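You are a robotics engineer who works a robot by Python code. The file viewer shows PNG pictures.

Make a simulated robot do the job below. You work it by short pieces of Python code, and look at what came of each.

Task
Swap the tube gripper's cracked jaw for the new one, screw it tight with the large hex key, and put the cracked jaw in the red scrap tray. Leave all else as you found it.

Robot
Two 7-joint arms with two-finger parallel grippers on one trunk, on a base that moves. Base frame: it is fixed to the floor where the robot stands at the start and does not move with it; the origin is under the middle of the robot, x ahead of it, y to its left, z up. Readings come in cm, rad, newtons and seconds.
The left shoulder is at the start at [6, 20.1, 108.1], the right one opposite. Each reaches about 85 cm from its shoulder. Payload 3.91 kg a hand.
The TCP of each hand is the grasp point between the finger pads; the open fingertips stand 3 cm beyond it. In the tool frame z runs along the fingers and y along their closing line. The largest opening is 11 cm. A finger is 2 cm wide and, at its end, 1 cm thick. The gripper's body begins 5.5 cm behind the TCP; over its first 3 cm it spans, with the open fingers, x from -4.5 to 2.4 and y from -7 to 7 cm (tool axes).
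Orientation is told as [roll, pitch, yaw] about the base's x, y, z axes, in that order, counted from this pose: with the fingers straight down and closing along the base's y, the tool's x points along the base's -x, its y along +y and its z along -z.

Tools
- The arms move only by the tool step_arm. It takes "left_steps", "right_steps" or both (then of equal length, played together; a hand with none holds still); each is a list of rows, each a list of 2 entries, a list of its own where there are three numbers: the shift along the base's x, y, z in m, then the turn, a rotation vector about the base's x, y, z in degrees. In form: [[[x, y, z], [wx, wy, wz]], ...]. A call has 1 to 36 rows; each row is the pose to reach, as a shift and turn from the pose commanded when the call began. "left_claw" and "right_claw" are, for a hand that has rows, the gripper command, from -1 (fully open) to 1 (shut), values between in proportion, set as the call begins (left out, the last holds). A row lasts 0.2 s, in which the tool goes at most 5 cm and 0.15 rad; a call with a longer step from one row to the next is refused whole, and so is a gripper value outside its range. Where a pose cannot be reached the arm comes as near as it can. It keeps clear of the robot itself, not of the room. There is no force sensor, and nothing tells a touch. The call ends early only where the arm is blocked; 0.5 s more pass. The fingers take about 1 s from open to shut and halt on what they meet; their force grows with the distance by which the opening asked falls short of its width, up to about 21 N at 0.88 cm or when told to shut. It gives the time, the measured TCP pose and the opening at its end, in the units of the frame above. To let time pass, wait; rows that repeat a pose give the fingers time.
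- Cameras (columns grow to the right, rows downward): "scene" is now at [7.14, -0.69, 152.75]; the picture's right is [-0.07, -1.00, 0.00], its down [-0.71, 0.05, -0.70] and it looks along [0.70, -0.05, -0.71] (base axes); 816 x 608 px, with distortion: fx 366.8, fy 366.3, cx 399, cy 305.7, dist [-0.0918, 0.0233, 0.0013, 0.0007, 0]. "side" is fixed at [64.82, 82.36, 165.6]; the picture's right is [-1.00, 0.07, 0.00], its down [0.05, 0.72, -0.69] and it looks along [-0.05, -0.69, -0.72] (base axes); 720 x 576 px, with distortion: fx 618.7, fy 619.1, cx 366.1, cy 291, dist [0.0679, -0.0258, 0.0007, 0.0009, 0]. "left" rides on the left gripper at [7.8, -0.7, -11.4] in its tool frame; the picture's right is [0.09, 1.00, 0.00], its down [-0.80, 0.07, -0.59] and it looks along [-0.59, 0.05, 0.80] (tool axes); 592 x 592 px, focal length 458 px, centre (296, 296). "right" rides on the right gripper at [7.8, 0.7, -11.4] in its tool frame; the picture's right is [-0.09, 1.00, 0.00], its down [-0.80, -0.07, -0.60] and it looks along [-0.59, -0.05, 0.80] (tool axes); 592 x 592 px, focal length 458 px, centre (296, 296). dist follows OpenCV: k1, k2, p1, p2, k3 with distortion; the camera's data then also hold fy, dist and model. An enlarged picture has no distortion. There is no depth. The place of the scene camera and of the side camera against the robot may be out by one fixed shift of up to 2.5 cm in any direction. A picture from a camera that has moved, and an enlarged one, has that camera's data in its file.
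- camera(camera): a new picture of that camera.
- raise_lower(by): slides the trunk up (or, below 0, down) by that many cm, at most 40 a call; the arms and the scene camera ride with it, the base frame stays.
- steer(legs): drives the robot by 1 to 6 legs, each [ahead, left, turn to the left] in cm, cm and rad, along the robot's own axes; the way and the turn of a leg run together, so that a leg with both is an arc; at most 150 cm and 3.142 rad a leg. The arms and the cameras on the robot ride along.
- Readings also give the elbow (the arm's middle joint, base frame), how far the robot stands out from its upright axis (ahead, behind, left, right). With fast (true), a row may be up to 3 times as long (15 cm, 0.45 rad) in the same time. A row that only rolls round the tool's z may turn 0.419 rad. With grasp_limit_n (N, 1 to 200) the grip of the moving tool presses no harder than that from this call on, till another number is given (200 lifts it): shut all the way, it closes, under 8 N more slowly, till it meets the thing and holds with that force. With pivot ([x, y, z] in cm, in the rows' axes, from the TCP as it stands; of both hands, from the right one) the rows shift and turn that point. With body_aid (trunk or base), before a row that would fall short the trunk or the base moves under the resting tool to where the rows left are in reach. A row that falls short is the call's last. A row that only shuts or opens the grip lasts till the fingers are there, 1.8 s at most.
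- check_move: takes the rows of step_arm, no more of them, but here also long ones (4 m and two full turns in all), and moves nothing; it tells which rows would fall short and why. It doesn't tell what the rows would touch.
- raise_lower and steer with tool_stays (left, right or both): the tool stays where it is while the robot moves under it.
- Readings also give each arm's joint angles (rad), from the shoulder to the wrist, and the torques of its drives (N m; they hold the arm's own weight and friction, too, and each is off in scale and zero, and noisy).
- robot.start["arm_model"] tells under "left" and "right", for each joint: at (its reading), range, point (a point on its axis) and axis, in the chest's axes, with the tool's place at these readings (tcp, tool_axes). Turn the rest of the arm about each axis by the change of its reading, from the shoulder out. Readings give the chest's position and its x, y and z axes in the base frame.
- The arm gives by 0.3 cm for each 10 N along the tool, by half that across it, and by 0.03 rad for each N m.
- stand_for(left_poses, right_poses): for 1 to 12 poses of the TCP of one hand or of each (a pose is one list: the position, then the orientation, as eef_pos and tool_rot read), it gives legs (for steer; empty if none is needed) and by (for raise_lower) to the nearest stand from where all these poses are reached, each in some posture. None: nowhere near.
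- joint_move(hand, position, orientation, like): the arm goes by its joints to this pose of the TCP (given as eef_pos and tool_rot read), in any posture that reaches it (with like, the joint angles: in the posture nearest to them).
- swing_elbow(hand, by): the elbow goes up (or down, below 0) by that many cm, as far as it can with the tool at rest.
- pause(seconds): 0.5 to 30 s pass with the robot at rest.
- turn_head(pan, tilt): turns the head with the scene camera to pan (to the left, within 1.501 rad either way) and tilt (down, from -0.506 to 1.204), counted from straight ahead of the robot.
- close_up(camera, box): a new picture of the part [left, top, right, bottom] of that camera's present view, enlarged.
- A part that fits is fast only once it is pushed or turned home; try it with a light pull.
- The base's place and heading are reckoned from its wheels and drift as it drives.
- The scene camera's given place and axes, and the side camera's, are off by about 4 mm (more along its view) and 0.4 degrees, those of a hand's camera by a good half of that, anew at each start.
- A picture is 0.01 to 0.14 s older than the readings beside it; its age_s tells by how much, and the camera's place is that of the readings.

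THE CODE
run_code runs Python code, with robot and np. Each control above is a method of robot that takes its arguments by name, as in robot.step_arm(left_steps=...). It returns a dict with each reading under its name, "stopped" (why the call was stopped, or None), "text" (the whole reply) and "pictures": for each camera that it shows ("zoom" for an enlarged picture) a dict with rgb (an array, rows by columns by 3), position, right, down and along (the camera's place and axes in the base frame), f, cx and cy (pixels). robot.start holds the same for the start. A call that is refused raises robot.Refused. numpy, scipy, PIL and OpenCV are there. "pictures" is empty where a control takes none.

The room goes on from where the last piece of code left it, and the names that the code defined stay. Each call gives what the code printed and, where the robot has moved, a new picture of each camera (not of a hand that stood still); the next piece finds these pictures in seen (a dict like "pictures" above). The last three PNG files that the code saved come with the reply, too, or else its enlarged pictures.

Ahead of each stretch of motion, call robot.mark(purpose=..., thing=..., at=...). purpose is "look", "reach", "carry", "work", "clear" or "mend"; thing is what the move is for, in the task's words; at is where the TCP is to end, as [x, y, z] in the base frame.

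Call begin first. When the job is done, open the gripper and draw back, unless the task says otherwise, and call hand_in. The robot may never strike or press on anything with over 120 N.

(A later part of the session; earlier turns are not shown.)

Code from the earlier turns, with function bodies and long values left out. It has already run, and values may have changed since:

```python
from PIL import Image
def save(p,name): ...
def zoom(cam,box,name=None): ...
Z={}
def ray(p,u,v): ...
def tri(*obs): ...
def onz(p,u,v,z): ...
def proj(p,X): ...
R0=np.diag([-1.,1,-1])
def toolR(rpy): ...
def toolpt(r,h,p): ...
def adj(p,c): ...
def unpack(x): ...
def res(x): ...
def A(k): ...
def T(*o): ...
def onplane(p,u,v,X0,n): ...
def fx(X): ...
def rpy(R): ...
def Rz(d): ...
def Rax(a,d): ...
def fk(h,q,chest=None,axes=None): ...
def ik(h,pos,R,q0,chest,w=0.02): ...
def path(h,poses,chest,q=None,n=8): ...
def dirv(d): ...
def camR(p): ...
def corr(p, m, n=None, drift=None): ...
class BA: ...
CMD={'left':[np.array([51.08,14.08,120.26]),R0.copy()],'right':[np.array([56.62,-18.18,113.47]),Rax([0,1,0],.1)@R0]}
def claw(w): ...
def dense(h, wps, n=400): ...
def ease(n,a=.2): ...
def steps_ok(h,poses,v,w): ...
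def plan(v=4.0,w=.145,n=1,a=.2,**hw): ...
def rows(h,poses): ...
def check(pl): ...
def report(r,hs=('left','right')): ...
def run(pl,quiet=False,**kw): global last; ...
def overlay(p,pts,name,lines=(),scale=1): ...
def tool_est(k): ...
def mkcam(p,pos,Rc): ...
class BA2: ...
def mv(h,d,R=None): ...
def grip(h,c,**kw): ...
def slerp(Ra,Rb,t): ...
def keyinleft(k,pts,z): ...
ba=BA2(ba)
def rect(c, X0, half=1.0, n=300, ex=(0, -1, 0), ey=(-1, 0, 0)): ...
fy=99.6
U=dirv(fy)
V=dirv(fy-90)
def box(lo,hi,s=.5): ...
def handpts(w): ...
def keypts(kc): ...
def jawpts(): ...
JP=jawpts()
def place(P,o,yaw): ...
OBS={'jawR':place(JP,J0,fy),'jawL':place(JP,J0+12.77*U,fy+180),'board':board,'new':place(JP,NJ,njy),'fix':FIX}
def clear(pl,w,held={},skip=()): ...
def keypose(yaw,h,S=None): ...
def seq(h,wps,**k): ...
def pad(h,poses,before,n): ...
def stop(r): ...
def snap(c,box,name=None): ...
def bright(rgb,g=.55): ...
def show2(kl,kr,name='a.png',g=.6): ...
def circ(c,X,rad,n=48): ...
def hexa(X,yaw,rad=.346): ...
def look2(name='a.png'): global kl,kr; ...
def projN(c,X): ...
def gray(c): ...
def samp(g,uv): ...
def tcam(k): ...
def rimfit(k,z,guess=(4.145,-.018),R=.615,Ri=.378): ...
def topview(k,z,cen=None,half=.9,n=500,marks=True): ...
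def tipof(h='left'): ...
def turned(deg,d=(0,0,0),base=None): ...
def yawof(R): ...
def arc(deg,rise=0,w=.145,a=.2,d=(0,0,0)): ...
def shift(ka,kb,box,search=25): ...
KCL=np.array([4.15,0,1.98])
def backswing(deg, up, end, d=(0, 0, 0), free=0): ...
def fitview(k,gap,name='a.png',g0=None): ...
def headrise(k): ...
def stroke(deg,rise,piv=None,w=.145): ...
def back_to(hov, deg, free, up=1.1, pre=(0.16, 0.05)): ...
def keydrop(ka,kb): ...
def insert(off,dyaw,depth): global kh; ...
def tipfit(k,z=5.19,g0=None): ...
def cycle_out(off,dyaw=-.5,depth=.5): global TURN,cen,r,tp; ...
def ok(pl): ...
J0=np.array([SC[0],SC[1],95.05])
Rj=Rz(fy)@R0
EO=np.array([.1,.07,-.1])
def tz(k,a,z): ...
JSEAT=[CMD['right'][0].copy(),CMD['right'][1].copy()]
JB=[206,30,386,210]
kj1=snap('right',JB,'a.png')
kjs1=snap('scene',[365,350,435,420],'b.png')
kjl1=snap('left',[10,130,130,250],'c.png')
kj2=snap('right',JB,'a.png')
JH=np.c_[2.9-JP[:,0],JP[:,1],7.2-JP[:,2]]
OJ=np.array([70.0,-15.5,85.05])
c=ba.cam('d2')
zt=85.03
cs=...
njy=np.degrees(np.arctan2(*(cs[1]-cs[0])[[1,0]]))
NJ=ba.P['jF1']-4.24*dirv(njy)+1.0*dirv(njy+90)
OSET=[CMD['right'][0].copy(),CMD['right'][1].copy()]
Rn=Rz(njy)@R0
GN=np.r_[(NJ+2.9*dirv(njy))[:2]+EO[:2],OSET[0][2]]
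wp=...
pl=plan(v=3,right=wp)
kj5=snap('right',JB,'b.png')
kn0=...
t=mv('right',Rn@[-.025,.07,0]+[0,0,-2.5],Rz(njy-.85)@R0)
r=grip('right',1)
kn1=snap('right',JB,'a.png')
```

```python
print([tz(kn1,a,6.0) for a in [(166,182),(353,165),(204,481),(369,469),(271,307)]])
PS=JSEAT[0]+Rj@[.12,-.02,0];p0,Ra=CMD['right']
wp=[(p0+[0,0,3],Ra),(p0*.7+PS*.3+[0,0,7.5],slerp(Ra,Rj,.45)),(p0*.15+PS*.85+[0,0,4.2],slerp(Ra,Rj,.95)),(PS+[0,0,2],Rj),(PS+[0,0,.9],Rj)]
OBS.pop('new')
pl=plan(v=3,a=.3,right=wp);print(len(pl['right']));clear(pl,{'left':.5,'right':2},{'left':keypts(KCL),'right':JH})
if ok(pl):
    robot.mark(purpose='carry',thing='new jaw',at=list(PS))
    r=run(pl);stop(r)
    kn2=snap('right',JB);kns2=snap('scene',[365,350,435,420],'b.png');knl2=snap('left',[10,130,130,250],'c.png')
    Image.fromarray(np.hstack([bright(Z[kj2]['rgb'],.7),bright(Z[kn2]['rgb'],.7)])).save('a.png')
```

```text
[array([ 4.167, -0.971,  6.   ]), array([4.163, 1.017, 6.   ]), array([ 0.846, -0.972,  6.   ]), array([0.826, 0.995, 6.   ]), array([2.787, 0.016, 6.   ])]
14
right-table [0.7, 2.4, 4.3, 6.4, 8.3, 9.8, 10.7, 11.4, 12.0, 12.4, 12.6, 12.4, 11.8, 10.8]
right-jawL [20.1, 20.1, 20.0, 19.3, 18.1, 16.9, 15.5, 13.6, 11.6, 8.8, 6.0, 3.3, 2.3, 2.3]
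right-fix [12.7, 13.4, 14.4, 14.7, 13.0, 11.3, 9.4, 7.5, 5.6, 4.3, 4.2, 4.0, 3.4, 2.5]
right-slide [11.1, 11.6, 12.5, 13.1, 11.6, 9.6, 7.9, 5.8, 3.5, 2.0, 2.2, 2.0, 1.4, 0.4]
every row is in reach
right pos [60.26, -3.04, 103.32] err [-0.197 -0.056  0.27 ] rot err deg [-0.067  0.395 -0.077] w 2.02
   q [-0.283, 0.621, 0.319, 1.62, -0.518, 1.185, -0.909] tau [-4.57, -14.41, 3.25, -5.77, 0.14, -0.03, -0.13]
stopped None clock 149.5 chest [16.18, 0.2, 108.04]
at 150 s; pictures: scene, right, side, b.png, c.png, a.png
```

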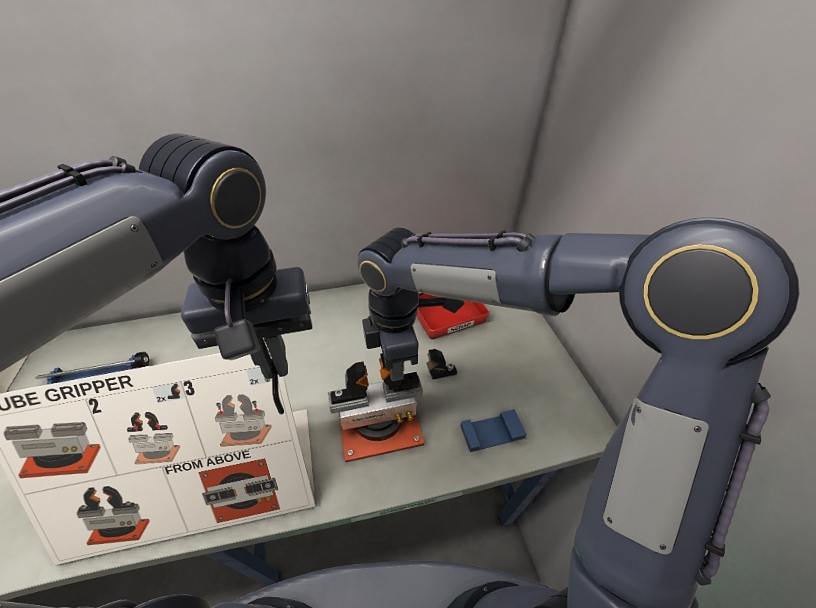

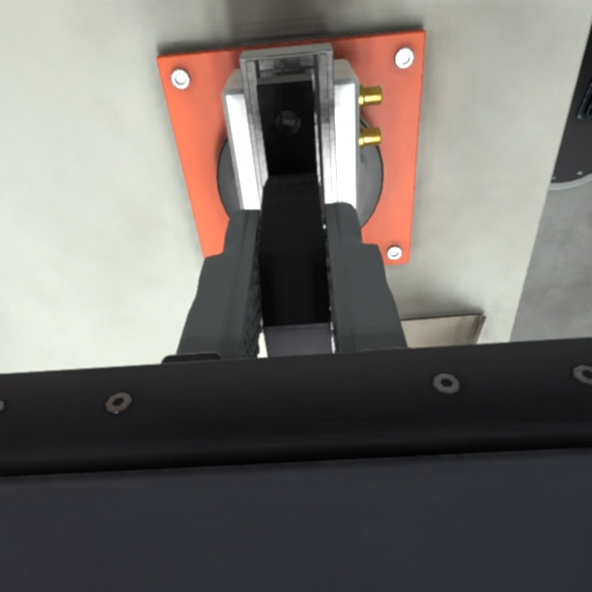

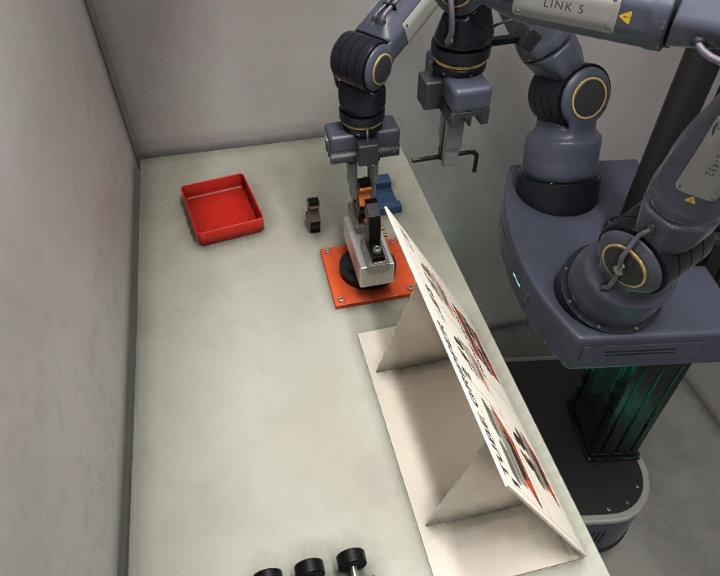

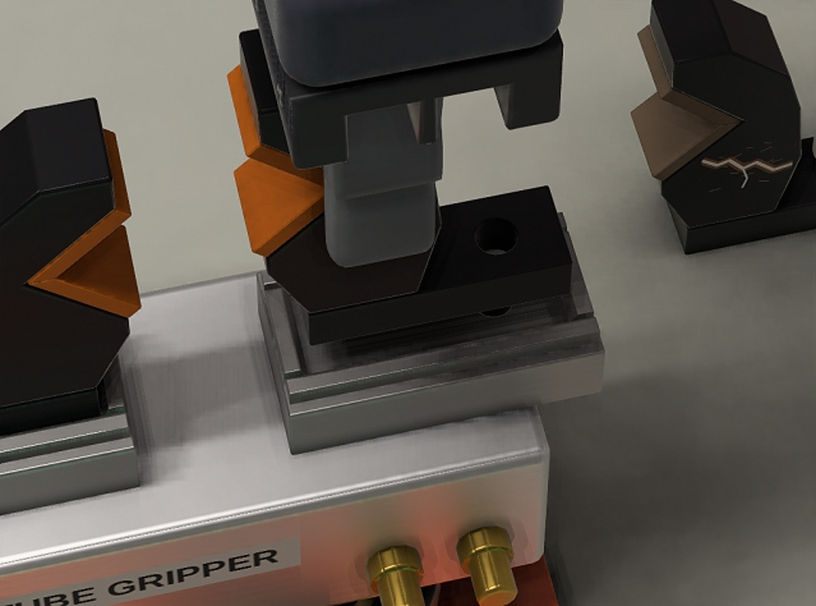

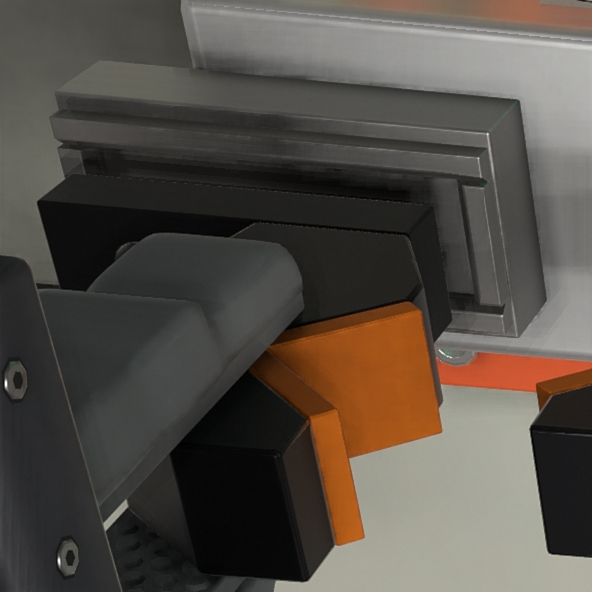

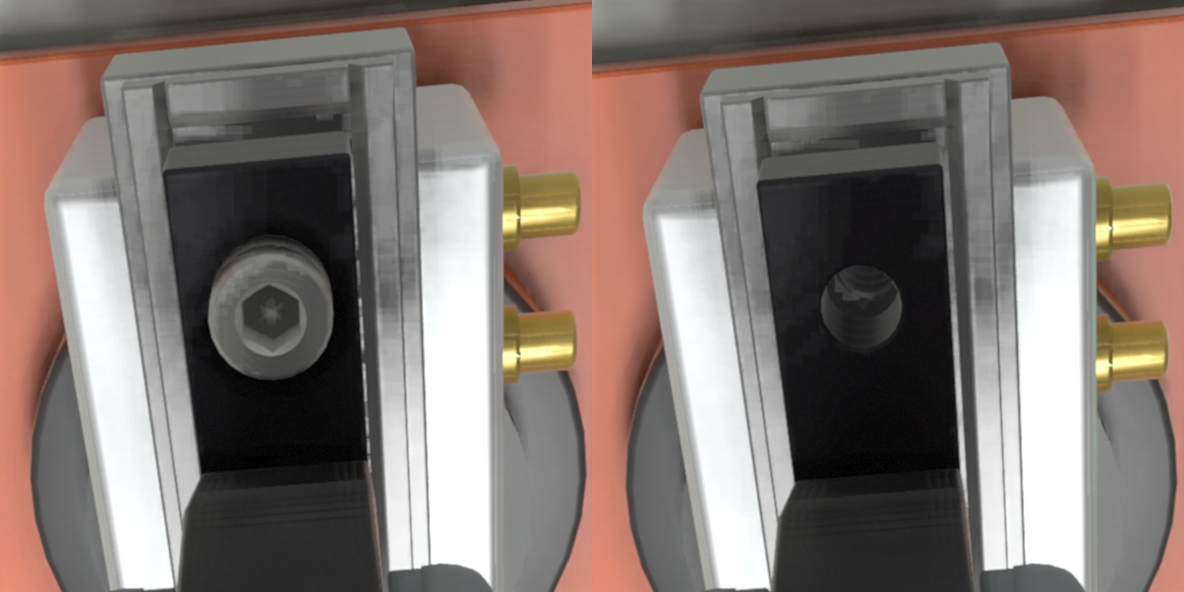

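```python
d=Rj@np.array([-.03,0,0])
r=run({'right':[mv('right',d+[0,0,-z]) for z in (.3,.6,.85,1.03,1.13)]});stop(r)
kn3=snap('right',JB);kns3=snap('scene',[365,350,435,420]);knl3=snap('left',[10,130,130,250])
Image.fromarray(np.hstack([bright(Z[kj1]['rgb'],.7),bright(Z[kn3]['rgb'],.7)])).save('a.png')
Image.fromarray(np.vstack([bright(Z[kjs1]['rgb'],.7)[180:480,200:650],bright(Z[kns3]['rgb'],.7)[180:480,200:650]])).resize((900,1200),Image.BICUBIC).save('b.png')
Image.fromarray(np.hstack([bright(Z[kjl1]['rgb'],.7),bright(Z[knl3]['rgb'],.7)])).save('c.png')
```

```text
right pos [60.39, -2.89, 102.27] err [-0.062  0.064  0.35 ] rot err deg [-0.141  0.151 -0.249] w 2.02
   q [-0.283, 0.634, 0.312, 1.639, -0.531, 1.152, -0.895] tau [-5.04, -11.95, 2.86, -4.06, 0.53, -0.11, -0.04]
stopped None clock 150.7 chest [16.17, 0.18, 108.05]
at 151 s; pictures: scene, right, side, a.png, b.png, c.png
```

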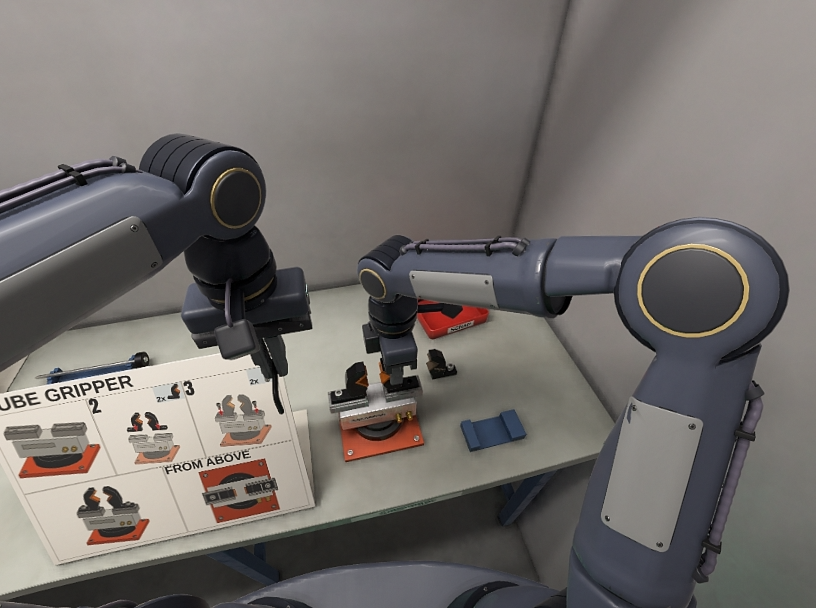

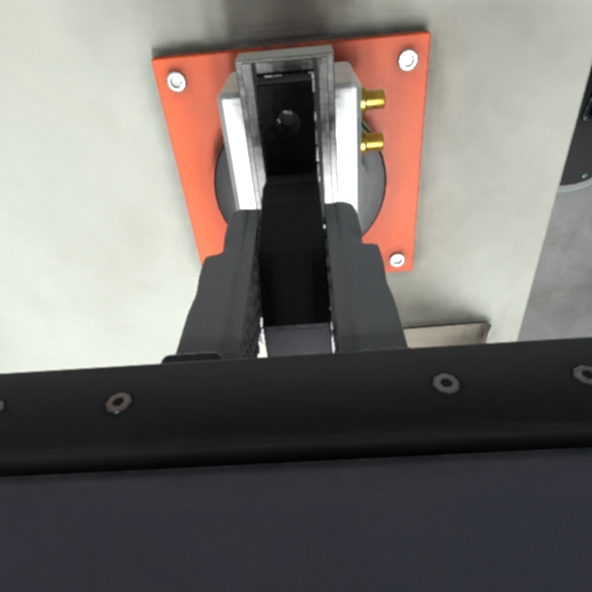

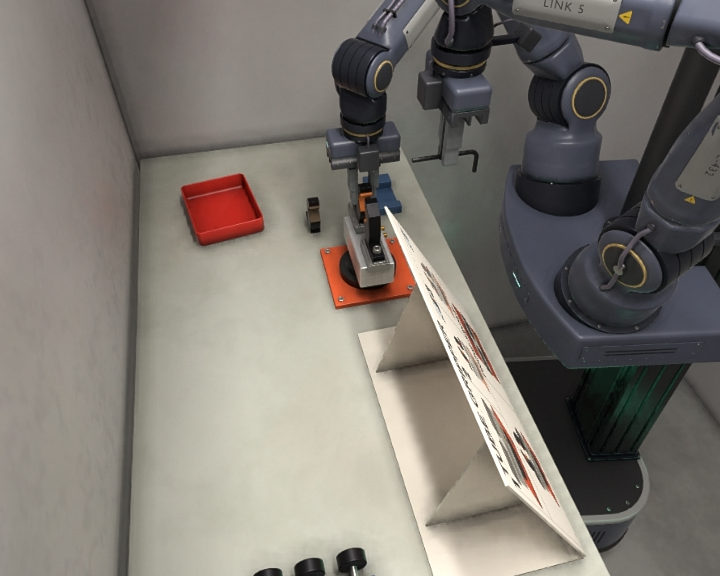

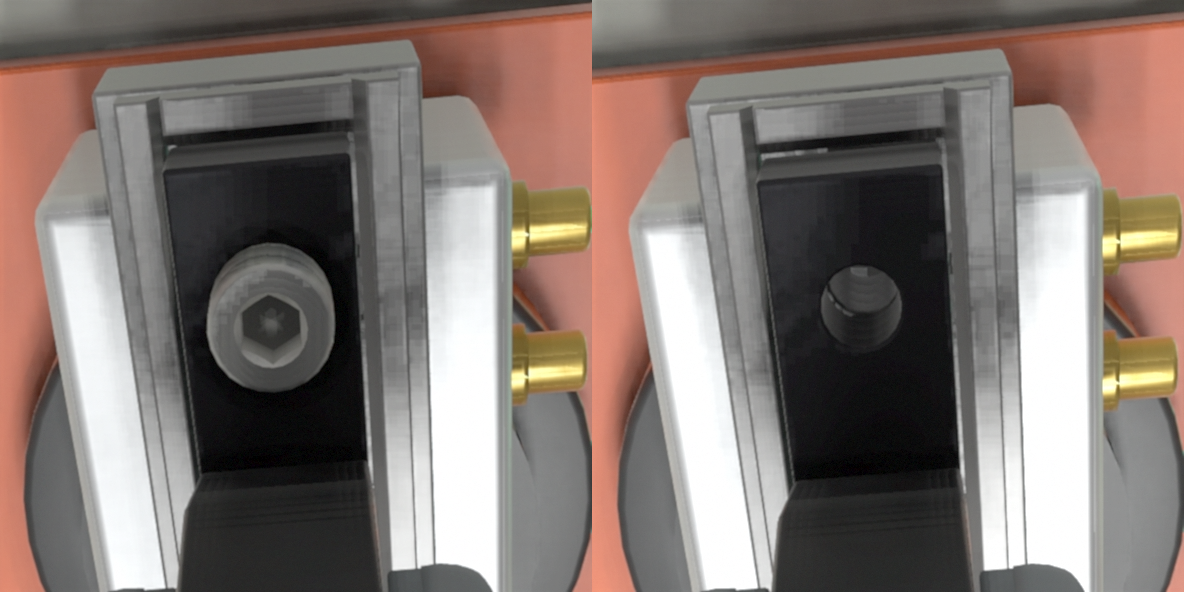

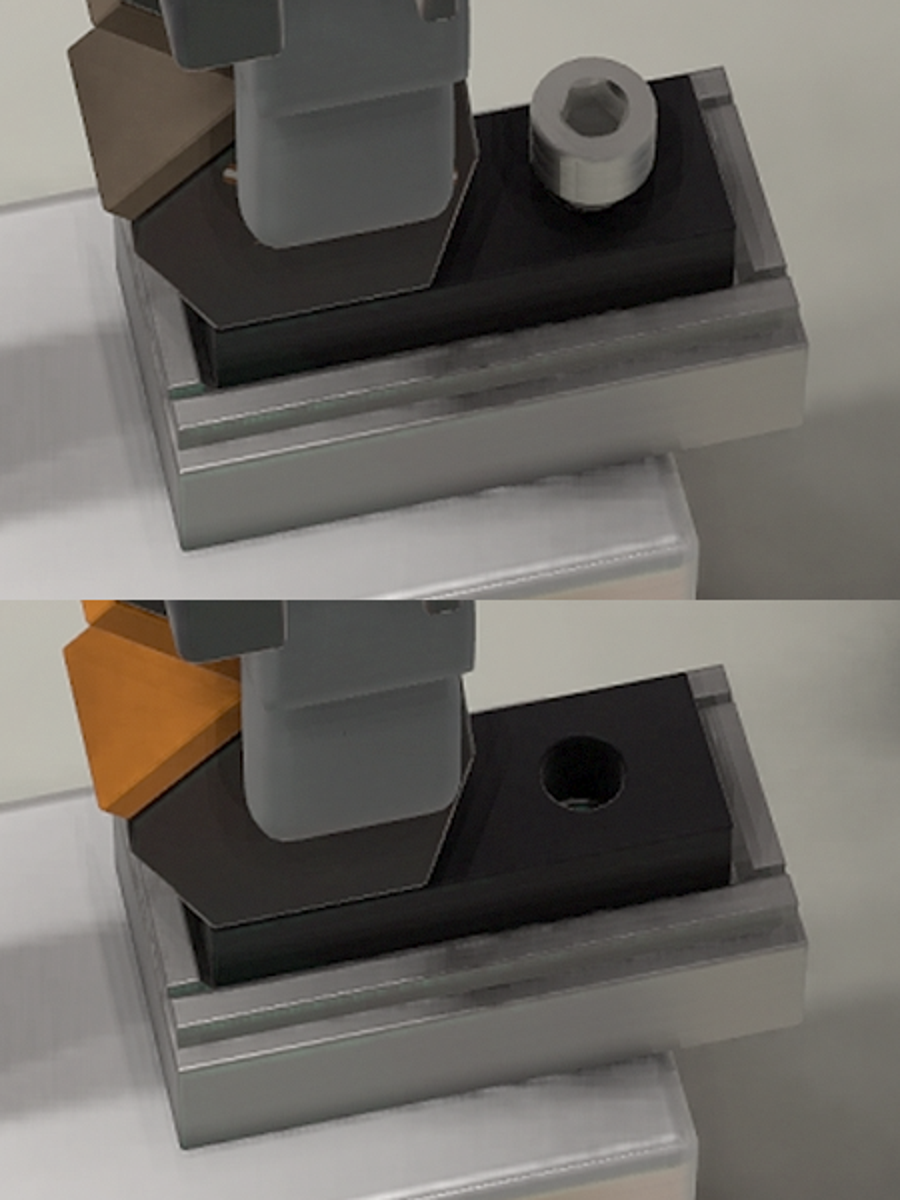

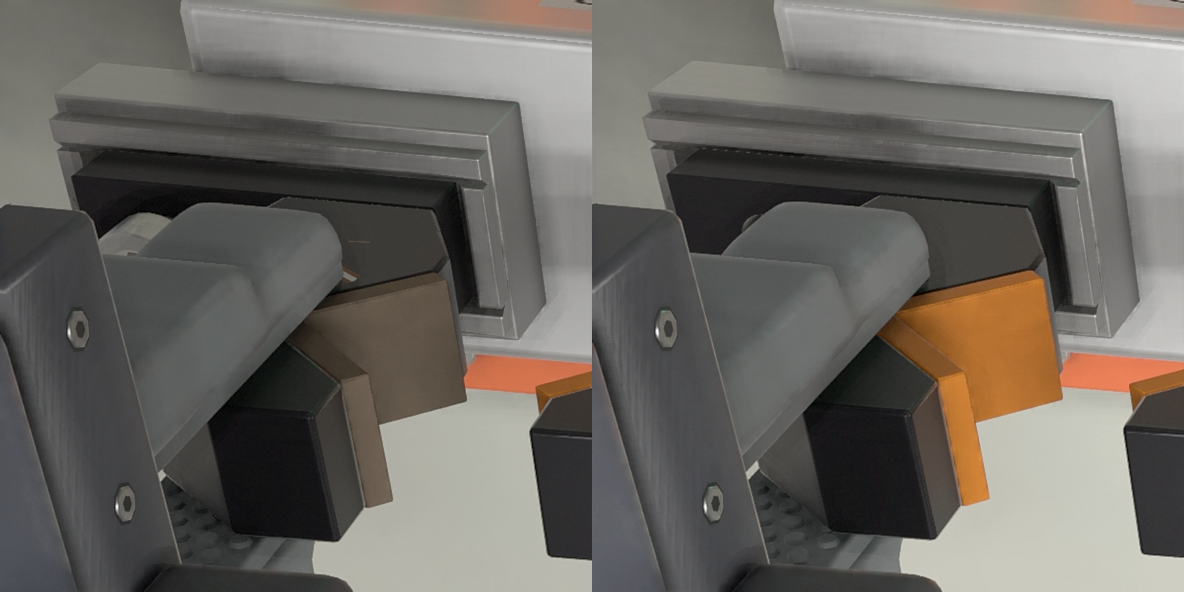

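```python
NSEAT=[CMD['right'][0].copy(),CMD['right'][1].copy()]
robot.mark(purpose='clear',thing='new jaw',at=list(CMD['right'][0]))
t=mv('right',[0,0,.08]);r=run({'right':[t]*4},right_claw=claw(3.3));stop(r)
kn4=snap('right',JB,'b.png')
OBS['jawR']=place(JP,J0,fy)
st_=tz(kj5,(263,331),4.65);print('screw in hand frame at set-down',st_)
GS=OSET[0]+Rj@np.array([st_[0],st_[1]+.04,st_[2]-2.0]);print(GS)
p0=CMD['right'][0]
wp=[(p0+[0,0,4.6]-.6*U,Rj),(p0*.75+GS*.25+[0,0,8]-1.5*U,Rj),(np.r_[(p0*.15+GS*.85)[:2],101.5]-1.0*U,Rj),(GS+[0,0,5.5]-.3*U,Rj),(GS+[0,0,2.0],Rj)]
pl=plan(v=3,a=.25,right=wp);print(len(pl['right']));clear(pl,{'left':.5,'right':3.3},{'left':keypts(KCL)})
if abs(r['right_width']-3.3)<.2 and ok(pl):
    robot.mark(purpose='reach',thing='screw',at=list(GS))
    r=run(pl);stop(r)
    SB=[226,130,366,270]
    ks0=snap('right',SB,'a.png');k=snap('scene',[410,325,480,395],'c.png')
```

```text
right pos [60.25, -2.94, 102.1] err [-0.202  0.014  0.1  ] rot err deg [-0.141  0.151 -0.249] w 3.3
   q [-0.284, 0.634, 0.312, 1.642, -0.531, 1.147, -0.894] tau [-4.44, -12.5, 2.51, -4.96, 0.1, 0.02, -0.09]
stopped None clock 152.1 chest [16.09, 0.06, 108.04]
screw in hand frame at set-down [ 2.934 -0.034  4.65 ]
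[ 70.051 -15.473  89.35 ]
14
right-table [15.1, 17.0, 18.5, 18.7, 18.8, 18.1, 16.7, 14.9, 13.1, 10.7, 7.9, 5.6, 4.1, 3.3]
right-jawL [3.7, 3.9, 4.5, 6.5, 9.2, 11.4, 12.7, 13.7, 14.3, 14.7, 15.1, 14.7, 14.4, 14.2]
right-old [11.0, 12.2, 13.1, 12.0, 10.8, 9.8, 8.4, 6.6, 5.0, 3.4, 1.8, 1.1, 0.9, 0.8]
right-jawR [0.6, 0.6, 0.7, 1.9, 4.1, 6.1, 7.4, 7.9, 8.5, 9.1, 8.9, 7.8, 7.3, 7.1]
every row is in reach
right pos [69.92, -15.53, 91.38] err [-0.131 -0.057  0.03 ] rot err deg [-0.141  0.151 -0.249] w 3.3
   q [0.031, 0.84, 0.23, 1.475, -0.635, 0.993, -1.211] tau [-5.0, -16.04, 2.33, -3.91, 0.02, -0.07, -0.09]
stopped None clock 155.3 chest [16.18, 0.25, 108.11]
at 155 s; pictures: scene, right, side, b.png, a.png, c.png
```

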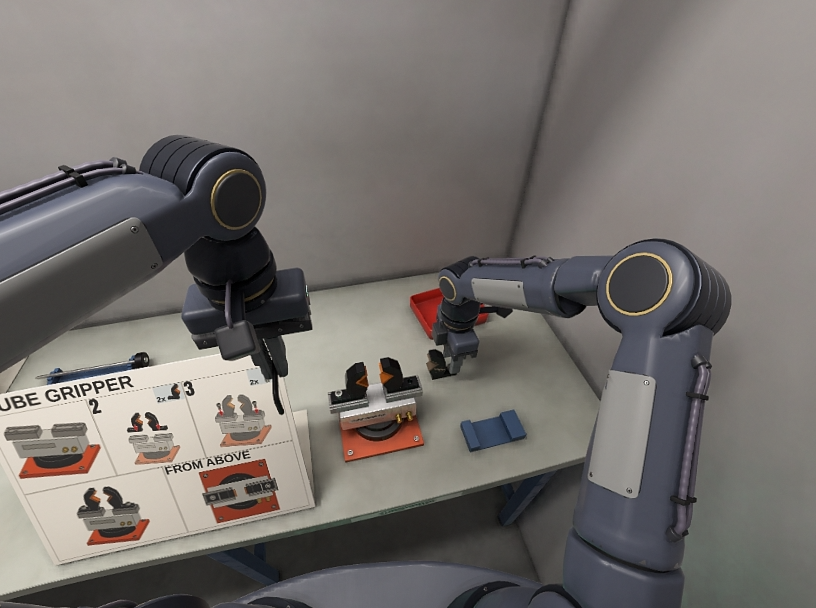

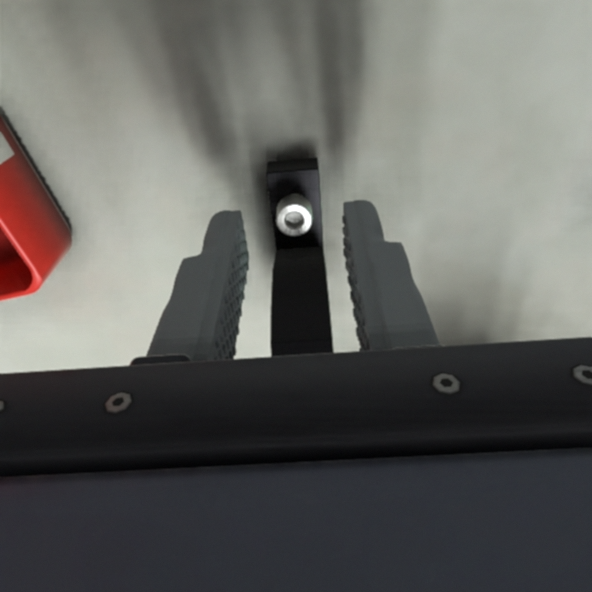

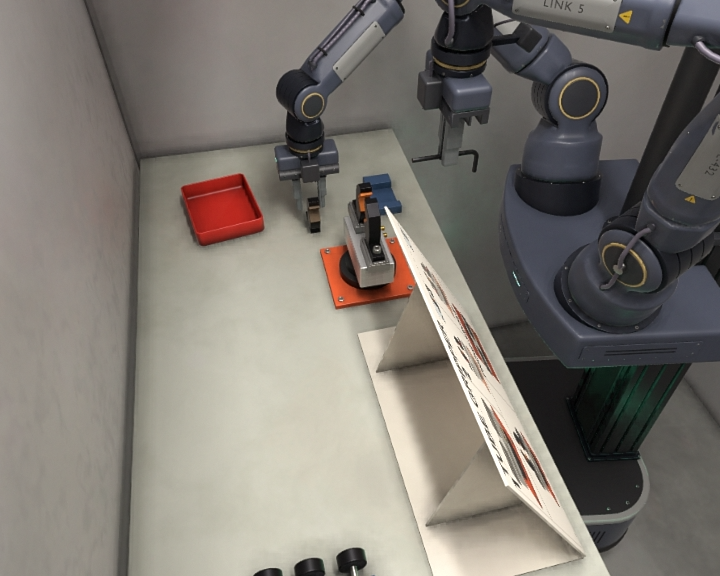

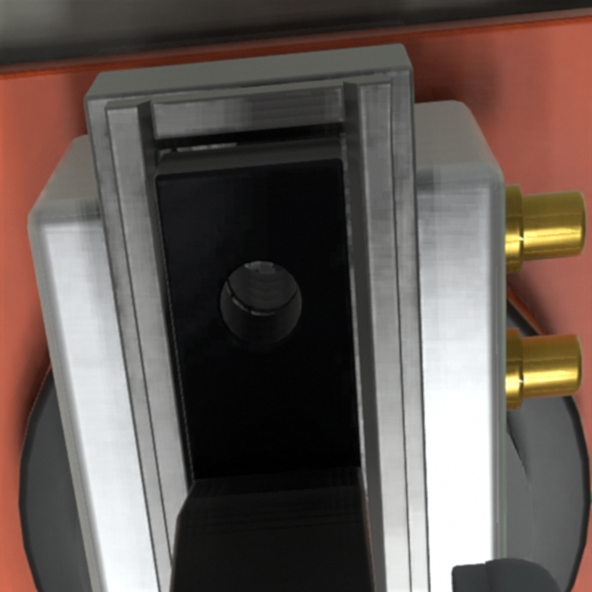

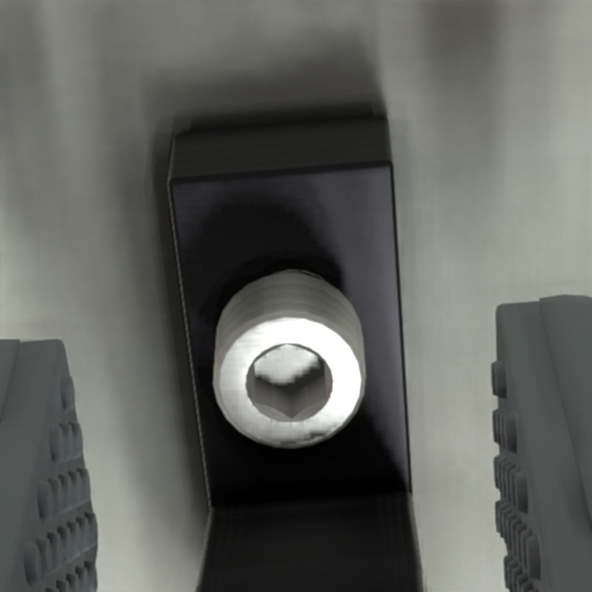

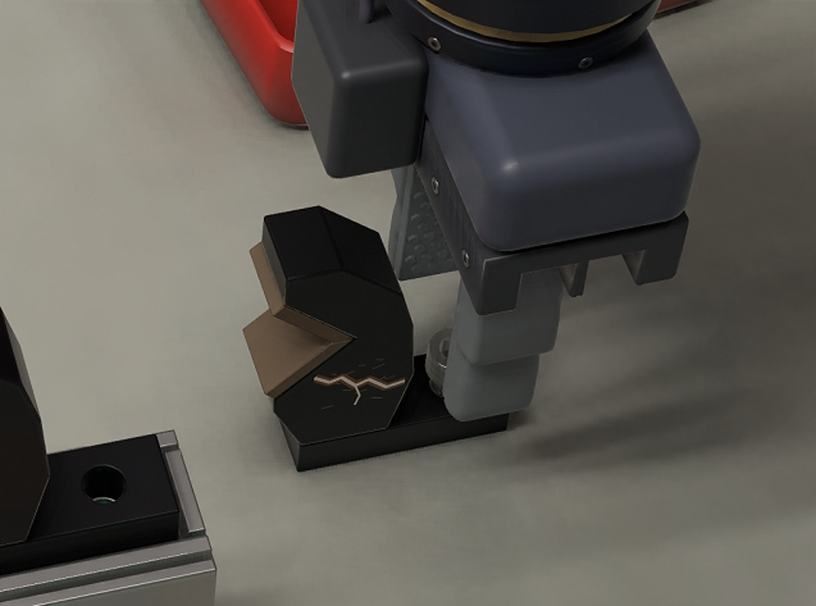

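```python
a=tz(ks0,(170,182),5.3);b=tz(ks0,(391,165),5.3);print(a,b,'width',np.linalg.norm(a-b))
a=tz(kj5,(163,168),6);b=tz(kj5,(350,152),6);print(a,b,'width',np.linalg.norm(a-b))
for z in(3.9,4.0,4.1): print(tz(ks0,(289.5,383),z),np.linalg.norm(tz(ks0,(213,385),z)-tz(ks0,(366,380),z)))
print('from the scene',onz(ba.cam(k),446,349,87.55))
```

```text
[ 1.253 -0.957  5.3  ] [1.241 1.002 5.3  ] width 1.9588320556498167
[ 4.306 -0.984  6.   ] [4.291 0.994 6.   ] width 1.977397913606343
[-0.089 -0.008  3.9  ] 1.32586715588151
[-0.14  -0.013  4.   ] 1.33462846486434
[-0.191 -0.018  4.1  ] 1.3433897738471703
from the scene [ 69.951 -15.291  87.55 ]
at 155 s; pictures: none, as the robot has not moved
```

```python
t=mv('right',Rj@[-.1,.01,0]+[0,0,-2.0])
robot.mark(purpose='reach',thing='screw',at=list(t[0]))
r=run(plan(v=1.1,right=[t]),quiet=True)
r=grip('right',1);stop(r);SPICK=[CMD['right'][0].copy(),CMD['right'][1].copy()]
SB=[226,150,366,290]
ks1=snap('right',SB,'a.png');k=snap('scene',[410,325,480,395],'c.png')
```

```text
right pos [69.91, -15.31, 89.53] err [-0.114  0.066  0.18 ] rot err deg [-0.16   0.264 -0.249] w 1.2
   q [0.035, 0.874, 0.218, 1.478, -0.649, 0.955, -1.201] tau [-5.75, -15.98, 2.85, -4.1, 0.12, 0.01, -0.08]
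stopped None clock 157.1 chest [16.18, 0.25, 108.11]
at 157 s; pictures: scene, right, side, a.png, c.png
```

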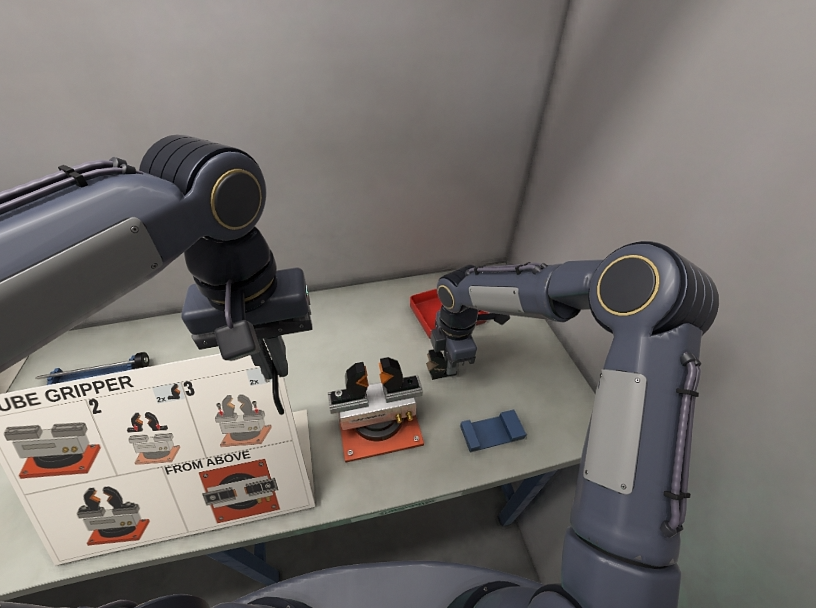

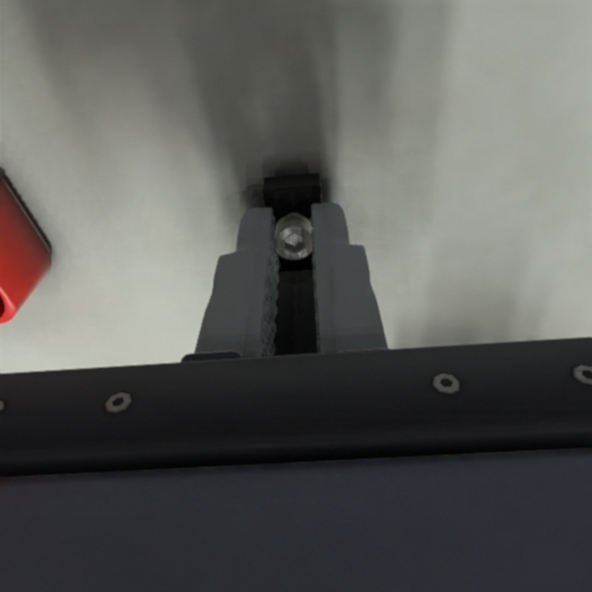

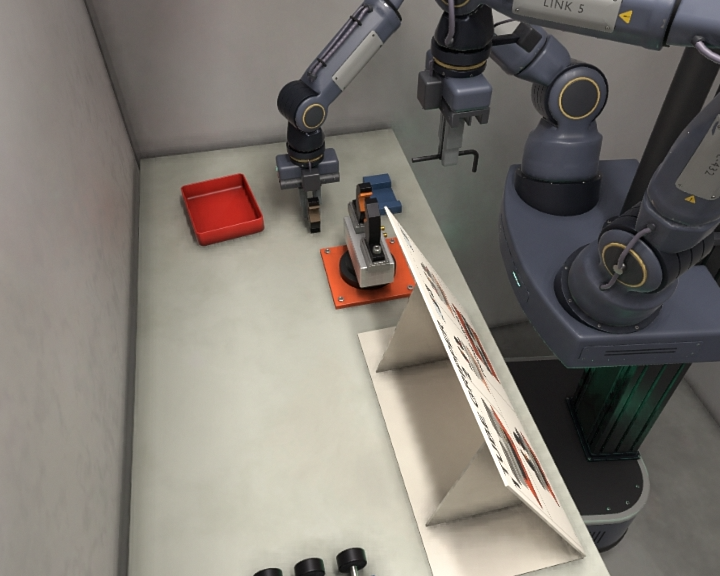

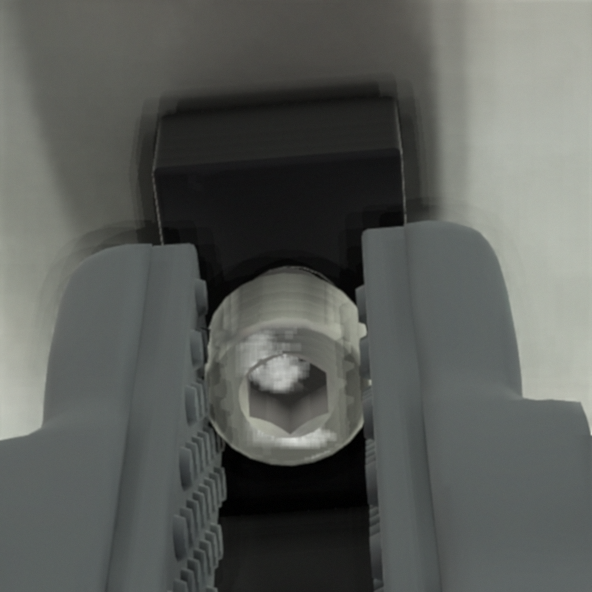

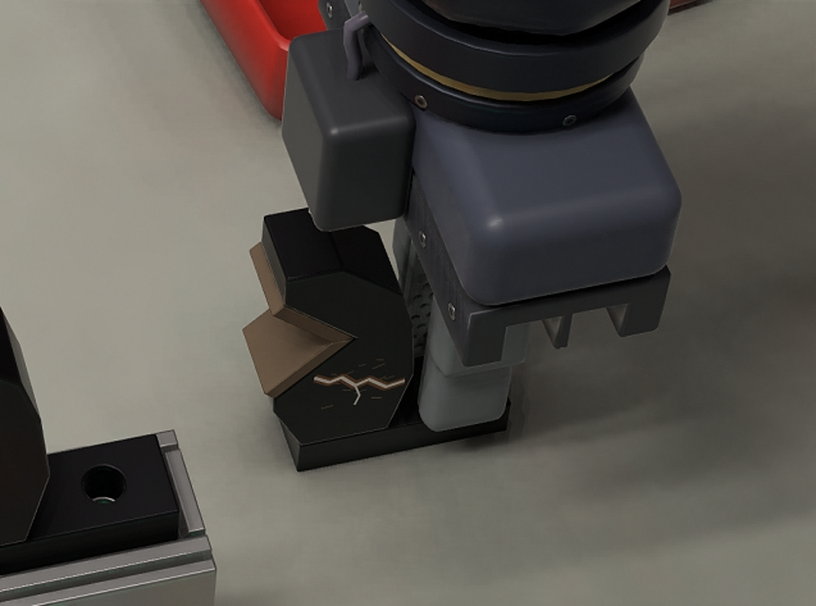

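```python
t=mv('right',[0,0,2.0])
robot.mark(purpose='carry',thing='screw',at=list(t[0]))
r=run(plan(v=.6,right=[t]));stop(r)
ks2=snap('right',SB,'a.png');k=snap('scene',[410,325,480,395],'c.png');kd=snap('side',[280,160,360,240],'b.png')
```

```text
right pos [69.87, -15.36, 91.56] err [-0.154  0.016  0.21 ] rot err deg [-0.16   0.264 -0.249] w 1.2
   q [0.03, 0.838, 0.23, 1.475, -0.634, 0.995, -1.211] tau [-5.55, -15.93, 3.21, -4.63, 0.19, 0.11, -0.11]
stopped None clock 158.3 chest [16.17, 0.25, 108.11]
at 158 s; pictures: scene, right, side, a.png, c.png, b.png
```

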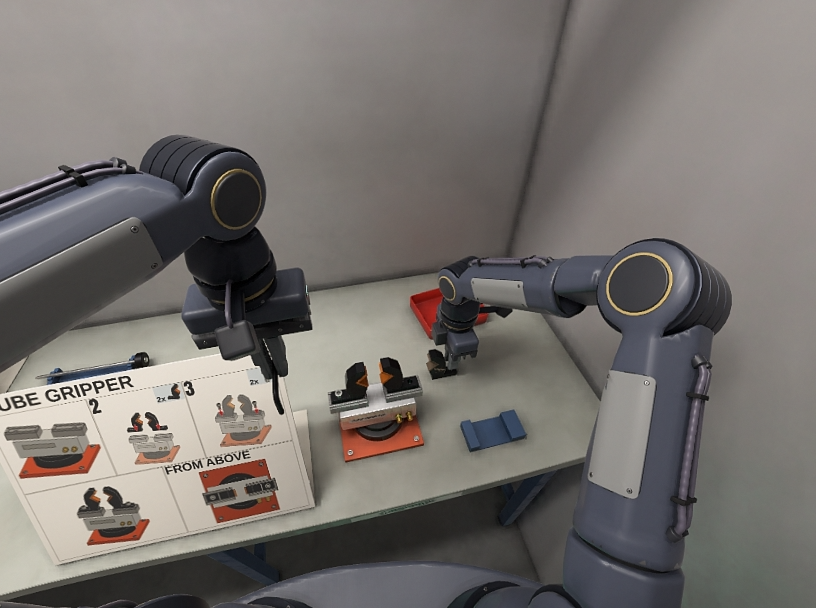

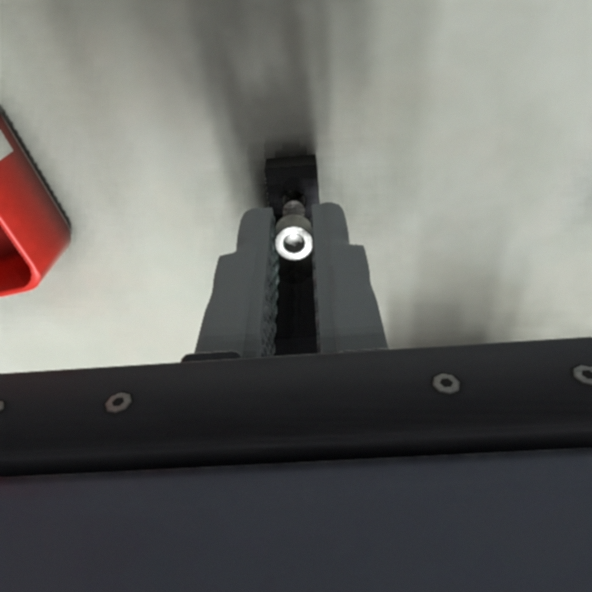

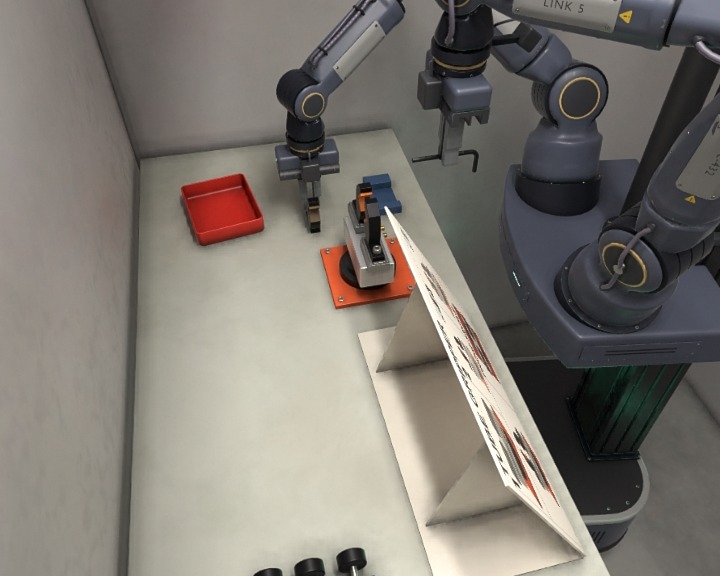

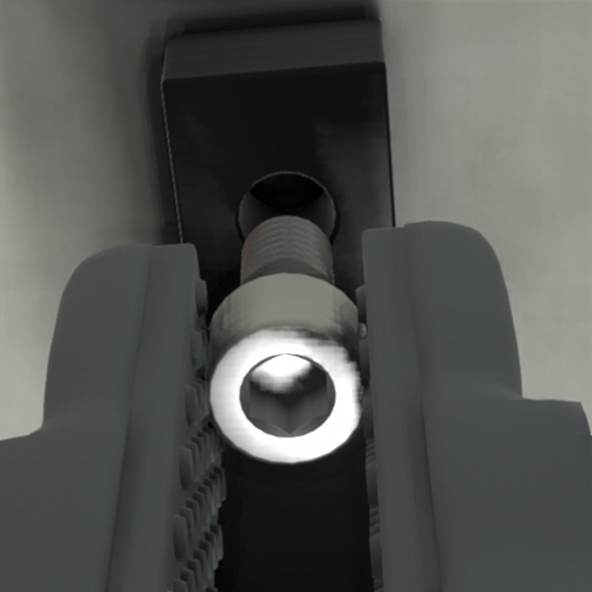

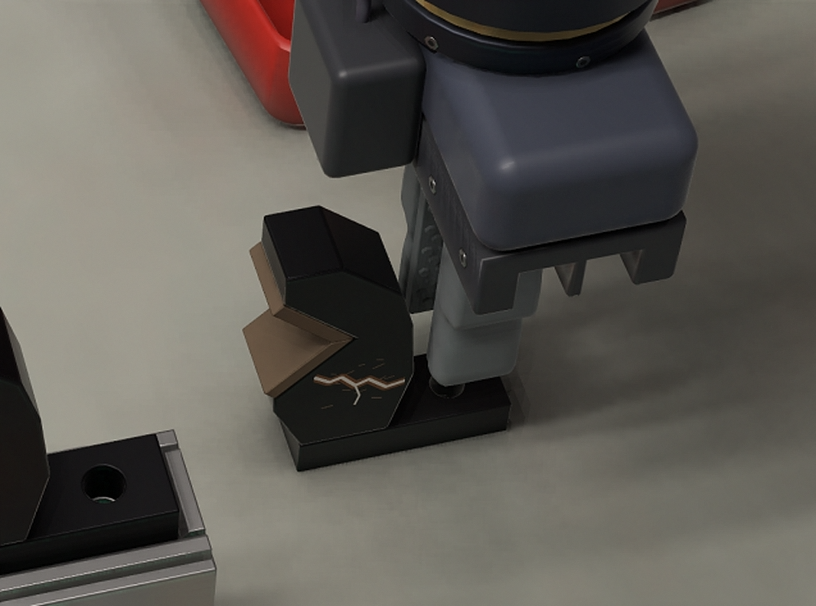

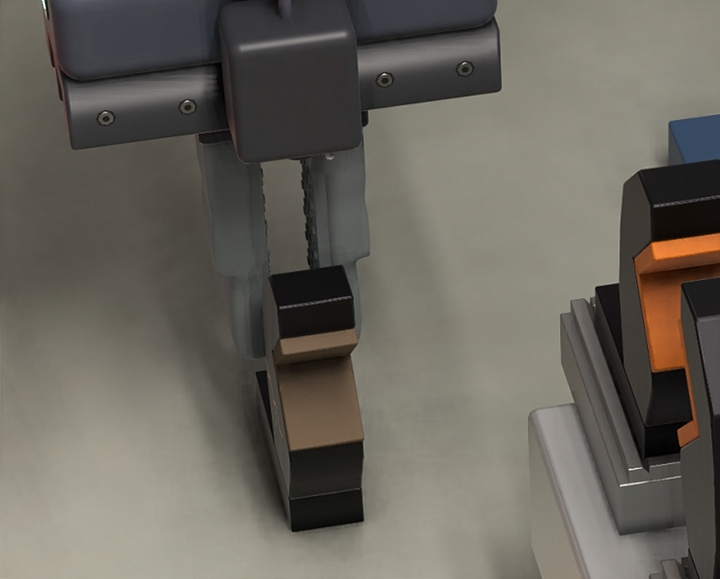

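```python
SH=box([-.45,-.4,2.1],[.45,.4,4.7],.2)
HS=JSEAT[0]+(SPICK[0]-OSET[0])+.035*U+[0,0,2.0-.07];p0=CMD['right'][0];print(HS)
wp=[(p0+[0,0,4]-1.2*U,Rj),(np.r_[(p0*.62+HS*.38)[:2],101.3]-1.6*U,Rj),(HS+[0,0,1.4]-1.6*U+.6*V,Rj),(HS+[0,0,.8],Rj),(HS,Rj)]
pl=plan(v=2.6,a=.3,right=wp);print(len(pl['right']));clear(pl,{'left':.5,'right':1.2},{'left':keypts(KCL),'right':SH})
if ok(pl):
    robot.mark(purpose='carry',thing='screw',at=list(HS-[0,0,2]))
    r=run(pl);stop(r)
    ks3=snap('right',SB);k=snap('scene',[375,350,445,420],'b.png');kl_=snap('left',[0,130,100,230],'c.png')
    Image.fromarray(np.hstack([bright(Z[ks2]['rgb'],.6),bright(Z[ks3]['rgb'],.6)])).save('a.png')
```

```text
[ 60.868  -5.631 101.43 ]
13
right-table [2.2, 3.4, 5.0, 7.0, 9.1, 10.8, 11.7, 12.3, 12.8, 13.1, 12.9, 12.4, 11.7]
right-fix [7.9, 8.9, 10.2, 10.5, 9.6, 8.7, 7.6, 6.4, 5.4, 4.8, 4.6, 4.0, 3.3]
right-slide [6.6, 7.4, 8.5, 9.5, 8.5, 7.1, 5.9, 4.4, 3.1, 2.7, 2.5, 2.0, 1.3]
right-old [0.7, 1.3, 2.0, 2.4, 2.6, 3.0, 3.8, 4.8, 6.1, 7.6, 8.9, 9.0, 8.6]
right-jawR [7.3, 8.0, 8.9, 9.7, 9.3, 7.7, 6.3, 4.9, 3.0, 1.9, 1.1, 0.4, 0.3]
every row is in reach
right pos [60.73, -5.52, 101.41] err [-0.138  0.111 -0.02 ] rot err deg [-0.16   0.264 -0.249] w 1.2
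   q [-0.215, 0.613, 0.318, 1.674, -0.546, 1.126, -0.939] tau [-4.04, -12.37, 2.52, -4.64, 0.06, -0.03, -0.09]
stopped None clock 161.2 chest [16.15, 0.27, 108.11]
at 161 s; pictures: scene, right, side, b.png, c.png, a.png
```

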